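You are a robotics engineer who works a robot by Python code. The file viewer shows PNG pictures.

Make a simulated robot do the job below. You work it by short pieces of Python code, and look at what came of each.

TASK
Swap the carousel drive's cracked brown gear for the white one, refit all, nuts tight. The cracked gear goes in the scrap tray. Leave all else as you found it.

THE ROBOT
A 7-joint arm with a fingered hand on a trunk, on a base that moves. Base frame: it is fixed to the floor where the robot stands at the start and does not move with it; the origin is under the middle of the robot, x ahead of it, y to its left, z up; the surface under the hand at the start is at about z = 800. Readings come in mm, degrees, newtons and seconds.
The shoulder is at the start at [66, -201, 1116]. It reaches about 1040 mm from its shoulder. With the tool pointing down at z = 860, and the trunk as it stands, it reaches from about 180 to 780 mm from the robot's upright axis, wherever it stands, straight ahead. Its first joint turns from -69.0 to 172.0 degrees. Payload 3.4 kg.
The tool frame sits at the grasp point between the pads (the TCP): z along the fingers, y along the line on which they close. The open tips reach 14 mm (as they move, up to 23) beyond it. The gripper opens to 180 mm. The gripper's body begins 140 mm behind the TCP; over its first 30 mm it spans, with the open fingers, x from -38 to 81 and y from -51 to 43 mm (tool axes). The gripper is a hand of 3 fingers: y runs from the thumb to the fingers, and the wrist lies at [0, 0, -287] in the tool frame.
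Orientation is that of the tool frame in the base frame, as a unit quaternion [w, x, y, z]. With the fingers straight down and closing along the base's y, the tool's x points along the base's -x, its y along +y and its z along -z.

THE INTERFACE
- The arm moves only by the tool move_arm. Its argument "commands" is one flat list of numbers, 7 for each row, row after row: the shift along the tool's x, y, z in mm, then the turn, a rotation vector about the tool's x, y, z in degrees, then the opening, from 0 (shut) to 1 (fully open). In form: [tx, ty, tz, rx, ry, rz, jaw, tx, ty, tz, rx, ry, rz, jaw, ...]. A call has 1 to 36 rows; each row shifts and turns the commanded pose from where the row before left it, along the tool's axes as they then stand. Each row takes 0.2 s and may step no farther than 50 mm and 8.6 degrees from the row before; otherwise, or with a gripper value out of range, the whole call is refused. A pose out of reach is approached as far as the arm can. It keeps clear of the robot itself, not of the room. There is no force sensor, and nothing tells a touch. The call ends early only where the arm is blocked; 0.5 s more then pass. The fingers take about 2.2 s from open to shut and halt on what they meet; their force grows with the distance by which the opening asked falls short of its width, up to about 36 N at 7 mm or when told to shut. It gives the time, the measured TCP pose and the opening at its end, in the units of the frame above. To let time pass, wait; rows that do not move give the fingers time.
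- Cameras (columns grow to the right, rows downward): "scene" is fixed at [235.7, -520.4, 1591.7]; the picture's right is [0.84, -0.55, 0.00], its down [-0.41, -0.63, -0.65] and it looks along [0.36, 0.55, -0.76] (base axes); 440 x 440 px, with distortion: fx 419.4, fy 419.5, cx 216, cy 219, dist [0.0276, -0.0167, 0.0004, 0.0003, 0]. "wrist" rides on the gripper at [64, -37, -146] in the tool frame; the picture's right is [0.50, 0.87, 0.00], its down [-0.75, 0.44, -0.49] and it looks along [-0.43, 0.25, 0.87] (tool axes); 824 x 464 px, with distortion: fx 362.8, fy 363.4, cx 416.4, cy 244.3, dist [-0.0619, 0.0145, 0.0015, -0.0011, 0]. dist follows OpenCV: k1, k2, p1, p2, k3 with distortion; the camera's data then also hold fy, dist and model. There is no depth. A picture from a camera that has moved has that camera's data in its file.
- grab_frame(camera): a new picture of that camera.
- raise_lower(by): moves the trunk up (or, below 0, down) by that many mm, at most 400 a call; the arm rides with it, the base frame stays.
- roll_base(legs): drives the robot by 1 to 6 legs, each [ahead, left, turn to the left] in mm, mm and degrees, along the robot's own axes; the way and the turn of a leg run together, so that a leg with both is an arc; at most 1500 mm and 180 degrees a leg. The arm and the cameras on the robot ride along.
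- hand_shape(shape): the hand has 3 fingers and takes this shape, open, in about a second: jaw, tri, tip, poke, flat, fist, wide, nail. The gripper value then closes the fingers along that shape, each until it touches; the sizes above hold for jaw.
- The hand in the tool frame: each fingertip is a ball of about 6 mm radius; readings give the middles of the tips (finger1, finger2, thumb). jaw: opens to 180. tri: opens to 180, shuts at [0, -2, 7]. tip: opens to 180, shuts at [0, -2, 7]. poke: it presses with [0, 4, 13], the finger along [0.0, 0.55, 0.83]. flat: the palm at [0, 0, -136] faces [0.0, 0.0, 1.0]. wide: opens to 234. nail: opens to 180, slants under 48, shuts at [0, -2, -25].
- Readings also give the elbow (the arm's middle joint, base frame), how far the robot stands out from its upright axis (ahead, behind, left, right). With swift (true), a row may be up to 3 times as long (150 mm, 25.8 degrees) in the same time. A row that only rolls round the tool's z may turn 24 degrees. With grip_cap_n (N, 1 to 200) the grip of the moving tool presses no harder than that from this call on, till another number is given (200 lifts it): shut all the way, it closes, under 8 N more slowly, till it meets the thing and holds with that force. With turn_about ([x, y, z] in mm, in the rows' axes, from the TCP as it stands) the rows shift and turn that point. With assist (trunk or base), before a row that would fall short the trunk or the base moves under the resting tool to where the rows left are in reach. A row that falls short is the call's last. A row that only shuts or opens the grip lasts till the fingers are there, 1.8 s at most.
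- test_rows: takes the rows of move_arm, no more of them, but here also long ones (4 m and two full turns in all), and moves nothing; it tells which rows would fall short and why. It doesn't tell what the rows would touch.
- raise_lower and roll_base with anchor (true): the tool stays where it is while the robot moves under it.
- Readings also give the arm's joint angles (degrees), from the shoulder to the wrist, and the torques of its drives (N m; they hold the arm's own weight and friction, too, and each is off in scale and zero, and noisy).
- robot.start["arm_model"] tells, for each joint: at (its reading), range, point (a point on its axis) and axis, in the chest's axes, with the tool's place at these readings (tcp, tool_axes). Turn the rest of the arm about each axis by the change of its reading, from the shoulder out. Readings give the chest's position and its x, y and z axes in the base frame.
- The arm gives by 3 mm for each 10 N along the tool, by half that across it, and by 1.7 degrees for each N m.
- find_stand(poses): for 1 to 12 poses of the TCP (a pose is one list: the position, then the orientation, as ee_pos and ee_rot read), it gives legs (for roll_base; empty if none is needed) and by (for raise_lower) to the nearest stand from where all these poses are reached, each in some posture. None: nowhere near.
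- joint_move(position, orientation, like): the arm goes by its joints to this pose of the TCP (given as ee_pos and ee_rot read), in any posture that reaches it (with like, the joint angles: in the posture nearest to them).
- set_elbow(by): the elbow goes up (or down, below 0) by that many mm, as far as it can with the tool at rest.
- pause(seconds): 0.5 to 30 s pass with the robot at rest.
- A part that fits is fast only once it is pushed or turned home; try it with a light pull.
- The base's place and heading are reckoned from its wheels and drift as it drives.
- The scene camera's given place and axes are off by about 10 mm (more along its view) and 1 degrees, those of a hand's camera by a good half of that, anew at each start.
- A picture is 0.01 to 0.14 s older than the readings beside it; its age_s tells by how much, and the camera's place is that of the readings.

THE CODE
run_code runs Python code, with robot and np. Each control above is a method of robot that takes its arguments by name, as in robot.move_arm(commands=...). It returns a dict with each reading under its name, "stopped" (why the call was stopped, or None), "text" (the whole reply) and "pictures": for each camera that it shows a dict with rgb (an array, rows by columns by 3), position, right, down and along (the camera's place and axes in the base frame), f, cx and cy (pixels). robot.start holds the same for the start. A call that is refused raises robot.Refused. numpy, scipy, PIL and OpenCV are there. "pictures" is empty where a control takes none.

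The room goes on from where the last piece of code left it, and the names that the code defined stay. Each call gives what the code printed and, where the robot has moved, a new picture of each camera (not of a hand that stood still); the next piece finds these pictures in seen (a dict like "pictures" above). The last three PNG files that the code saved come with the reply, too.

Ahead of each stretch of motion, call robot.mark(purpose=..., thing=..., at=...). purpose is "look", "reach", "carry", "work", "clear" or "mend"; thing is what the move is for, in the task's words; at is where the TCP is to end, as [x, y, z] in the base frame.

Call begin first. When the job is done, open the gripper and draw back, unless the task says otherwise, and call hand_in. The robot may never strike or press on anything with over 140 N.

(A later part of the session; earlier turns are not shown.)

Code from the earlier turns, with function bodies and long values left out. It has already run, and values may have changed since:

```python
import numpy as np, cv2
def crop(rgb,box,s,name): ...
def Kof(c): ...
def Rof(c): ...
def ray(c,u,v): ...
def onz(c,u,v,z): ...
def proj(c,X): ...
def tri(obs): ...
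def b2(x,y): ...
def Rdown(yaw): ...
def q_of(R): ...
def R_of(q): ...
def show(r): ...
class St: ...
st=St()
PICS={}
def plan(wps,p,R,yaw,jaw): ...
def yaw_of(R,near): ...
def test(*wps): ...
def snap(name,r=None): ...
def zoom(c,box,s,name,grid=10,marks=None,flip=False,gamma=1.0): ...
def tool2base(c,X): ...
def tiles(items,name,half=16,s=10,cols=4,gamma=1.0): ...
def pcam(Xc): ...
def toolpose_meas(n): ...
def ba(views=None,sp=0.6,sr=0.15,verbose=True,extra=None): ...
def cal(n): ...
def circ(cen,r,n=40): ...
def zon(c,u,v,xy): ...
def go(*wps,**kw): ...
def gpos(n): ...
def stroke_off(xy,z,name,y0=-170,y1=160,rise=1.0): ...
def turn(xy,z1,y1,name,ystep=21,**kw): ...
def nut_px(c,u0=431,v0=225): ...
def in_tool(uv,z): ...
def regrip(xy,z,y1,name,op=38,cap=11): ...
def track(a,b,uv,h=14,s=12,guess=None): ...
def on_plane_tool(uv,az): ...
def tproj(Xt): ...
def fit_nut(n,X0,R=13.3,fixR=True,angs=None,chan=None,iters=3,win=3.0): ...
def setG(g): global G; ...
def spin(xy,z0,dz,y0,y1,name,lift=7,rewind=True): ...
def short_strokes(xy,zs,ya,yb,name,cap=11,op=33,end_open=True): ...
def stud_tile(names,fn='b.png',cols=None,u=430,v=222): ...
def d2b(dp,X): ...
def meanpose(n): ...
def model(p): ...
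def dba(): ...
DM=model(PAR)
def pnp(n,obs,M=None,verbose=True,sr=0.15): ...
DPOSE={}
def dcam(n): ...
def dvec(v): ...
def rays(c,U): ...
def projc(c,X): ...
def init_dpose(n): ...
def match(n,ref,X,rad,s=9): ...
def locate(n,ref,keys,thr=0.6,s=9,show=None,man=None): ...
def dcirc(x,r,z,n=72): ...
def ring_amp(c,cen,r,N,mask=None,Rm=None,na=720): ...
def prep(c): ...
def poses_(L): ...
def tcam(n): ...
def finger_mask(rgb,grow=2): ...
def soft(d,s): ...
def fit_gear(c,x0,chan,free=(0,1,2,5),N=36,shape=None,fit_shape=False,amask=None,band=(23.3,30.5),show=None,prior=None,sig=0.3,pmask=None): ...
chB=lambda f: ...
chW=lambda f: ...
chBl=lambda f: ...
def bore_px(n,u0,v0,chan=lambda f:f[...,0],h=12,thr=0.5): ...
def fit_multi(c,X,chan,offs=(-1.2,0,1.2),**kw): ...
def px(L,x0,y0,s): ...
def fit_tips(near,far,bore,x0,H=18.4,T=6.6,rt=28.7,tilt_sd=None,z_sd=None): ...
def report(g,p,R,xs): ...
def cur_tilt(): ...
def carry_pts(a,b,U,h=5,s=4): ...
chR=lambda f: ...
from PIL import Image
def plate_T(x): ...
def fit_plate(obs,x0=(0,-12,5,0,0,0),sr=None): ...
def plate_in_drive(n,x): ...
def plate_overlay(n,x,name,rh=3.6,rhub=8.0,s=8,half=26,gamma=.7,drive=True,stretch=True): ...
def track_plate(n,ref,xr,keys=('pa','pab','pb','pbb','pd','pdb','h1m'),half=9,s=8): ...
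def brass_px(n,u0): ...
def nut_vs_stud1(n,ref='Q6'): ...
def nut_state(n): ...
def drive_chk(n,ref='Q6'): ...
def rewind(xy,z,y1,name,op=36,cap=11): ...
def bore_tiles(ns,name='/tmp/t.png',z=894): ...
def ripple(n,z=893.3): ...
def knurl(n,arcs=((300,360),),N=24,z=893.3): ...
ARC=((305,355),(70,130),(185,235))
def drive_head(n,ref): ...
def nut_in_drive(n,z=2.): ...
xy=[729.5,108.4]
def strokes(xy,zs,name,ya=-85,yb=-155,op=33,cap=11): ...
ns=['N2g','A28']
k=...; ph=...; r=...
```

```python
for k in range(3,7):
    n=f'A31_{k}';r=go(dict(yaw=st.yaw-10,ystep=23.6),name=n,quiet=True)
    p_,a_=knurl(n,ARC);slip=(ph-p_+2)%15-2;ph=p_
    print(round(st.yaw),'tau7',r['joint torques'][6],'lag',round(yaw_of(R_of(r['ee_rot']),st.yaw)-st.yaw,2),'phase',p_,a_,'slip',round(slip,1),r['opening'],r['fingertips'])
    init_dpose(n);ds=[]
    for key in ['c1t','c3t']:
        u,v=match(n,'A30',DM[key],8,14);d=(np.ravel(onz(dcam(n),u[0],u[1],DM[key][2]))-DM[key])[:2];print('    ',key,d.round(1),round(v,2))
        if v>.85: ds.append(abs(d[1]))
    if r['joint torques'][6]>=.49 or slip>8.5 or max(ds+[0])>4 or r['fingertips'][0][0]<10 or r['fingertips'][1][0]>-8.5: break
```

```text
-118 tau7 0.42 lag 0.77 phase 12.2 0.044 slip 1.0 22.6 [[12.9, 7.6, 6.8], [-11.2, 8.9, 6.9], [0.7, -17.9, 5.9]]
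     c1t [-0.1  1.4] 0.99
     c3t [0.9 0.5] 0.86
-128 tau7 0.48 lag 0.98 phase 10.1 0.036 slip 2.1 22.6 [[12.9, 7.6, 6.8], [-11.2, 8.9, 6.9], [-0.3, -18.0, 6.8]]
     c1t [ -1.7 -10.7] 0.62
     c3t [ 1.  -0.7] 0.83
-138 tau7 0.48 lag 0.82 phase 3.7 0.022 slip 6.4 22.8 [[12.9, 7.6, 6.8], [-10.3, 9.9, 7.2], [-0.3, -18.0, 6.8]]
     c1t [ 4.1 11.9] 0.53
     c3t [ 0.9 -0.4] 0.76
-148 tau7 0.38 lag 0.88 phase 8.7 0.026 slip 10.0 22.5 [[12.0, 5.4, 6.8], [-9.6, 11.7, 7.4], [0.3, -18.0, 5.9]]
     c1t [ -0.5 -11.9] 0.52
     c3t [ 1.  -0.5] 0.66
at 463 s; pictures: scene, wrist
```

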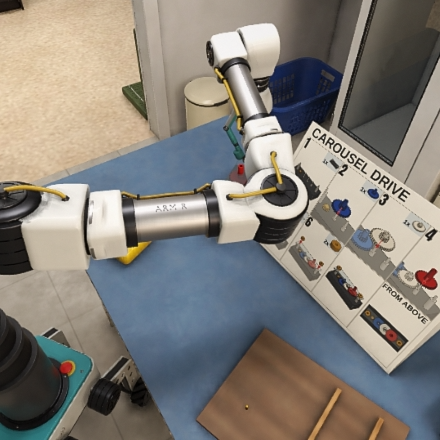

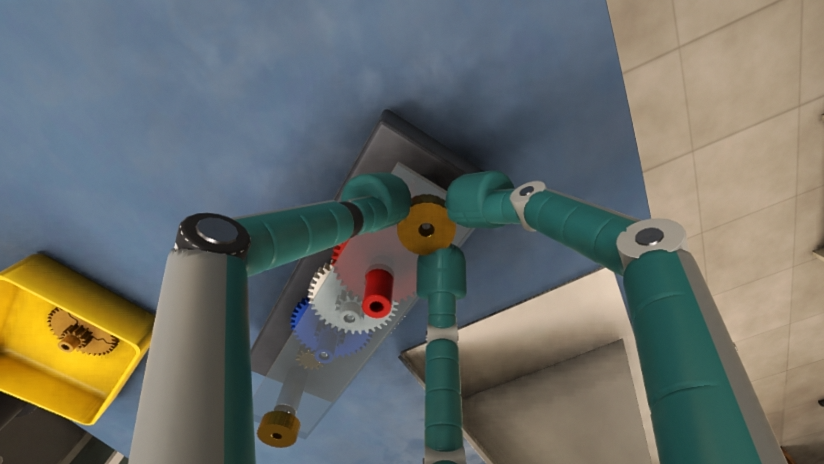

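```python
robot.mark(purpose='clear',thing='far nut',at=[600,130,1010])
r=go(dict(open=34),dict(),dict(p=[*xy,924],step=11),dict(p=[690,95,962],step=28,open=70),name='Z0',grip_cap_n=200)
r=go(dict(p=[600,130,1010],step=30,open=180),dict(),name='Z1')
Image.fromarray(PICS['Z0']['rgb']).save('/tmp/z0.png')
```

```text
[Z0] t=465.9 stop=None cmd=[690.  95. 962.] yaw=-148.0 | pos=[691.7, 92.9, 963.3] yaw=-147.8 tilt=[0.11 0.03] open=68.7
   tips [[35.8, 21.0, 6.8], [-36.1, 21.0, 7.8], [-0.1, -41.3, 8.1]] 
   q [94.7, 64.8, -67.4, 108.7, 94.9, -109.2, 136.7] tau [14.39, 2.01, 11.81, 0.22, -0.77, 0.45, 0.13] elbow [525.1, -210.4, 1134.1]
[Z1] t=467.7 stop=None cmd=[ 600.  130. 1010.] yaw=-148.0 | pos=[600.7, 127.5, 1012.7] yaw=-147.8 tilt=[0.11 0.03] open=178.0
   tips [[83.5, 47.7, 7.9], [-83.2, 48.2, 6.2], [0.2, -95.7, 7.4]] 
   q [110.7, 64.0, -77.5, 120.1, 107.4, -107.7, 151.7] tau [12.58, -1.42, 11.31, -1.36, -0.84, 0.35, 0.11] elbow [522.8, -209.4, 1187.3]
at 468 s; pictures: scene, wrist, z0.png
```

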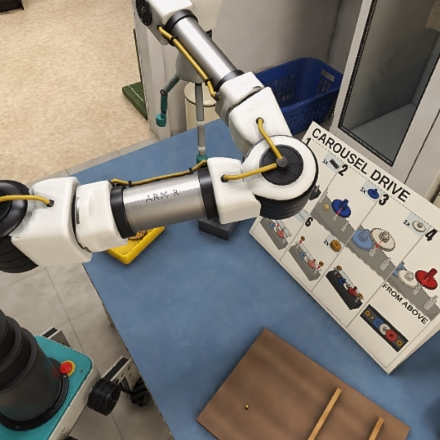

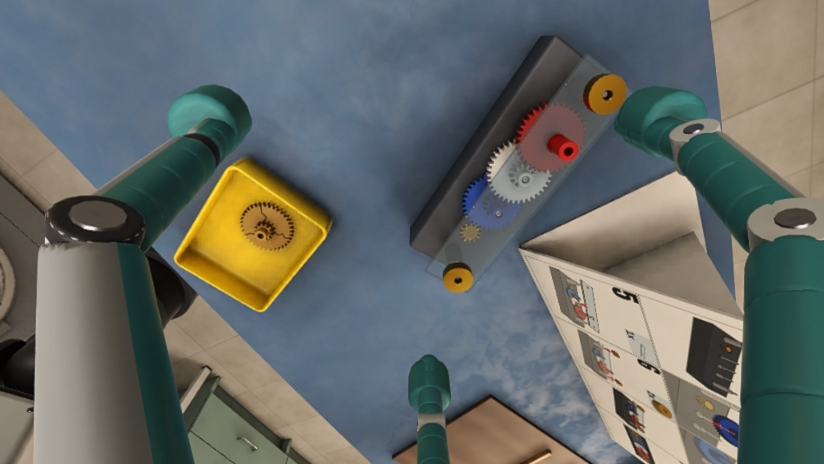

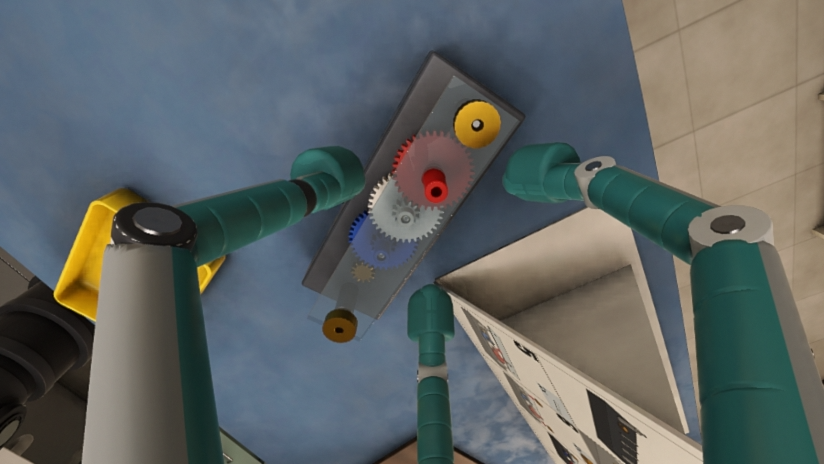

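```python
for n in ['Z0','Z1']:
    locate(n,'Q7',['red','sb','sm','brass','c1t','c2t','c3t','c4t'],thr=.75)
    p,R=DPOSE[n]
    for k in ['n1','n2']:
        X0=R.inv().apply(DM[k]-p);X,e=fit_nut(n,X0,R=13.17);u=tproj(X[None,:3])[0]
        # height along the stud's axis that best explains the nut's image position
        zs=np.linspace(885,902,171);d=[np.linalg.norm(projc(dcam(n),np.array([DM[k][0],0,z]))[0]-u) for z in zs]
        print('  ',k,(p+R.apply(X[:3])).round(1),e,'z on axis',zs[int(np.argmin(d))].round(1),round(min(d),2))
zoom(PICS['Z0'],(290,40,540,360),3,'/tmp/t.png',gamma=.8,grid=0)
zoom(PICS['Z1'],(160,20,650,330),2,'/tmp/t2.png',gamma=.8,grid=0)
```

```text
Traceback (most recent call last):
  File "code161", line 2, in <module>
    locate(n,'Q7',['red','sb','sm','brass','c1t','c2t','c3t','c4t'],thr=.75)
    ~~~~~~^^^^^^^^^^^^^^^^^^^^^^^^^^^^^^^^^^^^^^^^^^^^^^^^^^^^^^^^^^^^^^^^^^
  File "code62", line 28, in locate
    uv,v=match(n,ref,DM[k],RAD[k],s if it==0 else 3);sc[k]=round(v,2)
         ~~~~~^^^^^^^^^^^^^^^^^^^^^^^^^^^^^^^^^^^^^^
  File "code62", line 10, in match
    c=dcam(n);cr=dcam(ref);u0=projc(c,X)[0];h=max(4,int(rad*363/np.linalg.norm(X-c['position'])))
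                 ~~~~^^^^^
  File "code61", line 17, in dcam
    p,R=DPOSE[n];c=dict(PICS[n]);M=(R*CAM['R']).as_matrix();c.update(position=p+R.apply(CAM['t']),right=M[:,0],down=M[:,1],along=M[:,2],tp=p,tR=R);return c
        ~~~~~^^^
KeyError: 'Q7'
at 468 s; pictures: none, as the robot has not moved
```

```python
for n in ['Z0','Z1']:
    locate(n,'Q5',['red','sb','sm','brass','c1t','c2t','c4t'],thr=.75)
    p,R=DPOSE[n]
    for k in ['n1','n2']:
        X0=R.inv().apply(DM[k]-p);X,e=fit_nut(n,X0,R=13.17);u=tproj(X[None,:3])[0]
        zs=np.linspace(885,902,171);d=[np.linalg.norm(projc(dcam(n),np.array([DM[k][0],0,z]))[0]-u) for z in zs]
        print('  ',k,(p+R.apply(X[:3])).round(1),e,'z on axis',zs[int(np.argmin(d))].round(1),round(min(d),2))
zoom(PICS['Z0'],(290,40,540,360),3,'/tmp/t.png',gamma=.8,grid=0)
zoom(PICS['Z1'],(160,20,650,330),2,'/tmp/t2.png',gamma=.8,grid=0)
```

```text
Z0 G in drive [141.26   8.89 963.5 ] yaw -178.48 tilt [-0.01 -0.14] d [-0.22  0.41 -0.13 -0.07 -0.11  0.14] res {'red': (-0.2, -0.1), 'sb': (-0.2, 0.1), 'sm': (-0.0, -0.1), 'brass': (0.0, 0.1), 'c1t': (0.1, 0.2), 'c2t': (0.1, -0.4), 'c4t': (0.3, 0.2)}
  scores {'red': 0.98, 'sb': 0.94, 'sm': 0.89, 'brass': 0.95, 'c1t': 0.98, 'c2t': 0.81, 'c4t': 0.77}
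   n1 [ -1.7  -0.4 891.5] 0.12 z on axis 893.3 0.08
   n2 [182.2   0.1 893.5] 0.12 z on axis 893.3 0.32
Z1 G in drive [  79.37   84.92 1013.19] yaw -178.07 tilt [ 0.14 -0.06] d [-1.89  0.39  1.08  0.04  0.05  0.57] res {'red': (0.5, 0.1), 'sb': (-0.0, -0.4), 'sm': (-0.4, -0.0), 'brass': (-0.5, -0.0), 'c1t': (0.3, 0.4)}
  scores {'red': 0.97, 'sb': 0.83, 'sm': 0.83, 'brass': 0.88, 'c1t': 0.92, 'c2t': 0.24, 'c4t': 0.63}
   n1 [ -0.1  -1.  892.7] 0.12 z on axis 893.8 0.68
   n2 [181.8   1.  893.9] 0.13 z on axis 891.7 0.23
at 468 s; pictures: t.png, t2.png
```

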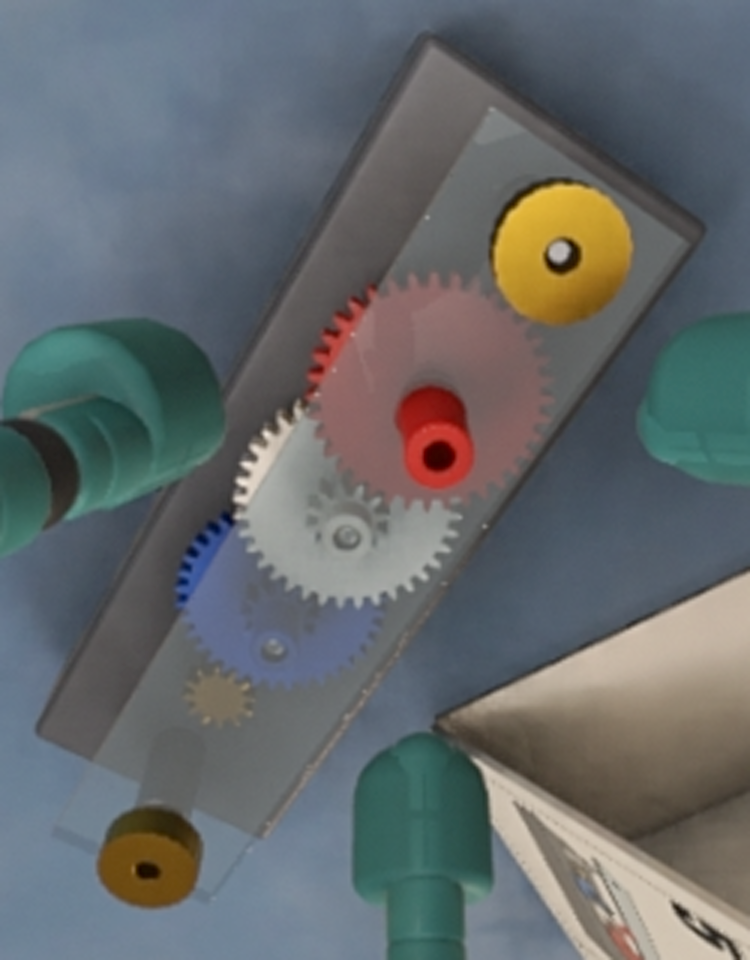

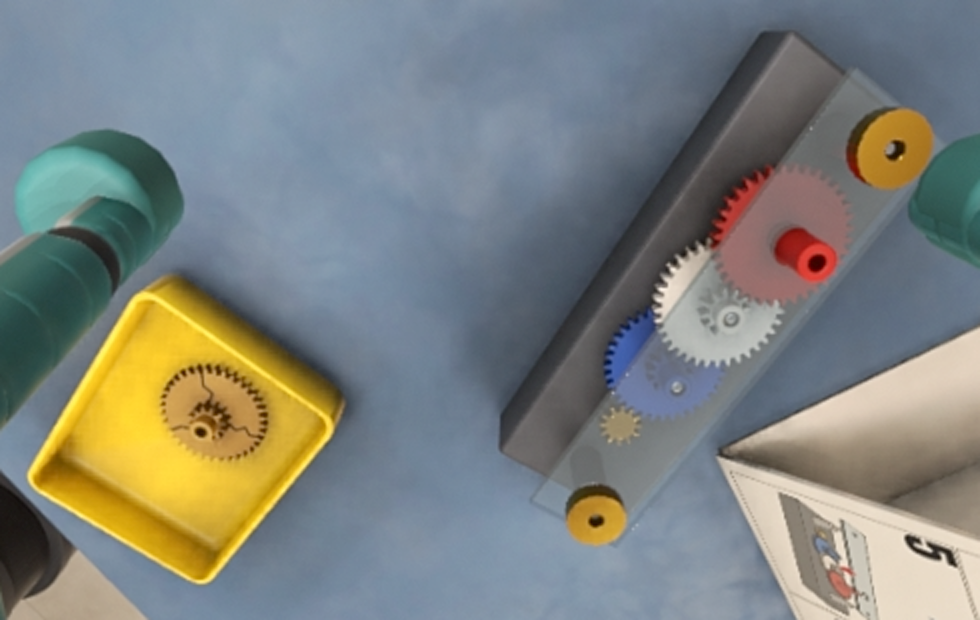

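Request:
hand_in()

```text
Handed in.
```

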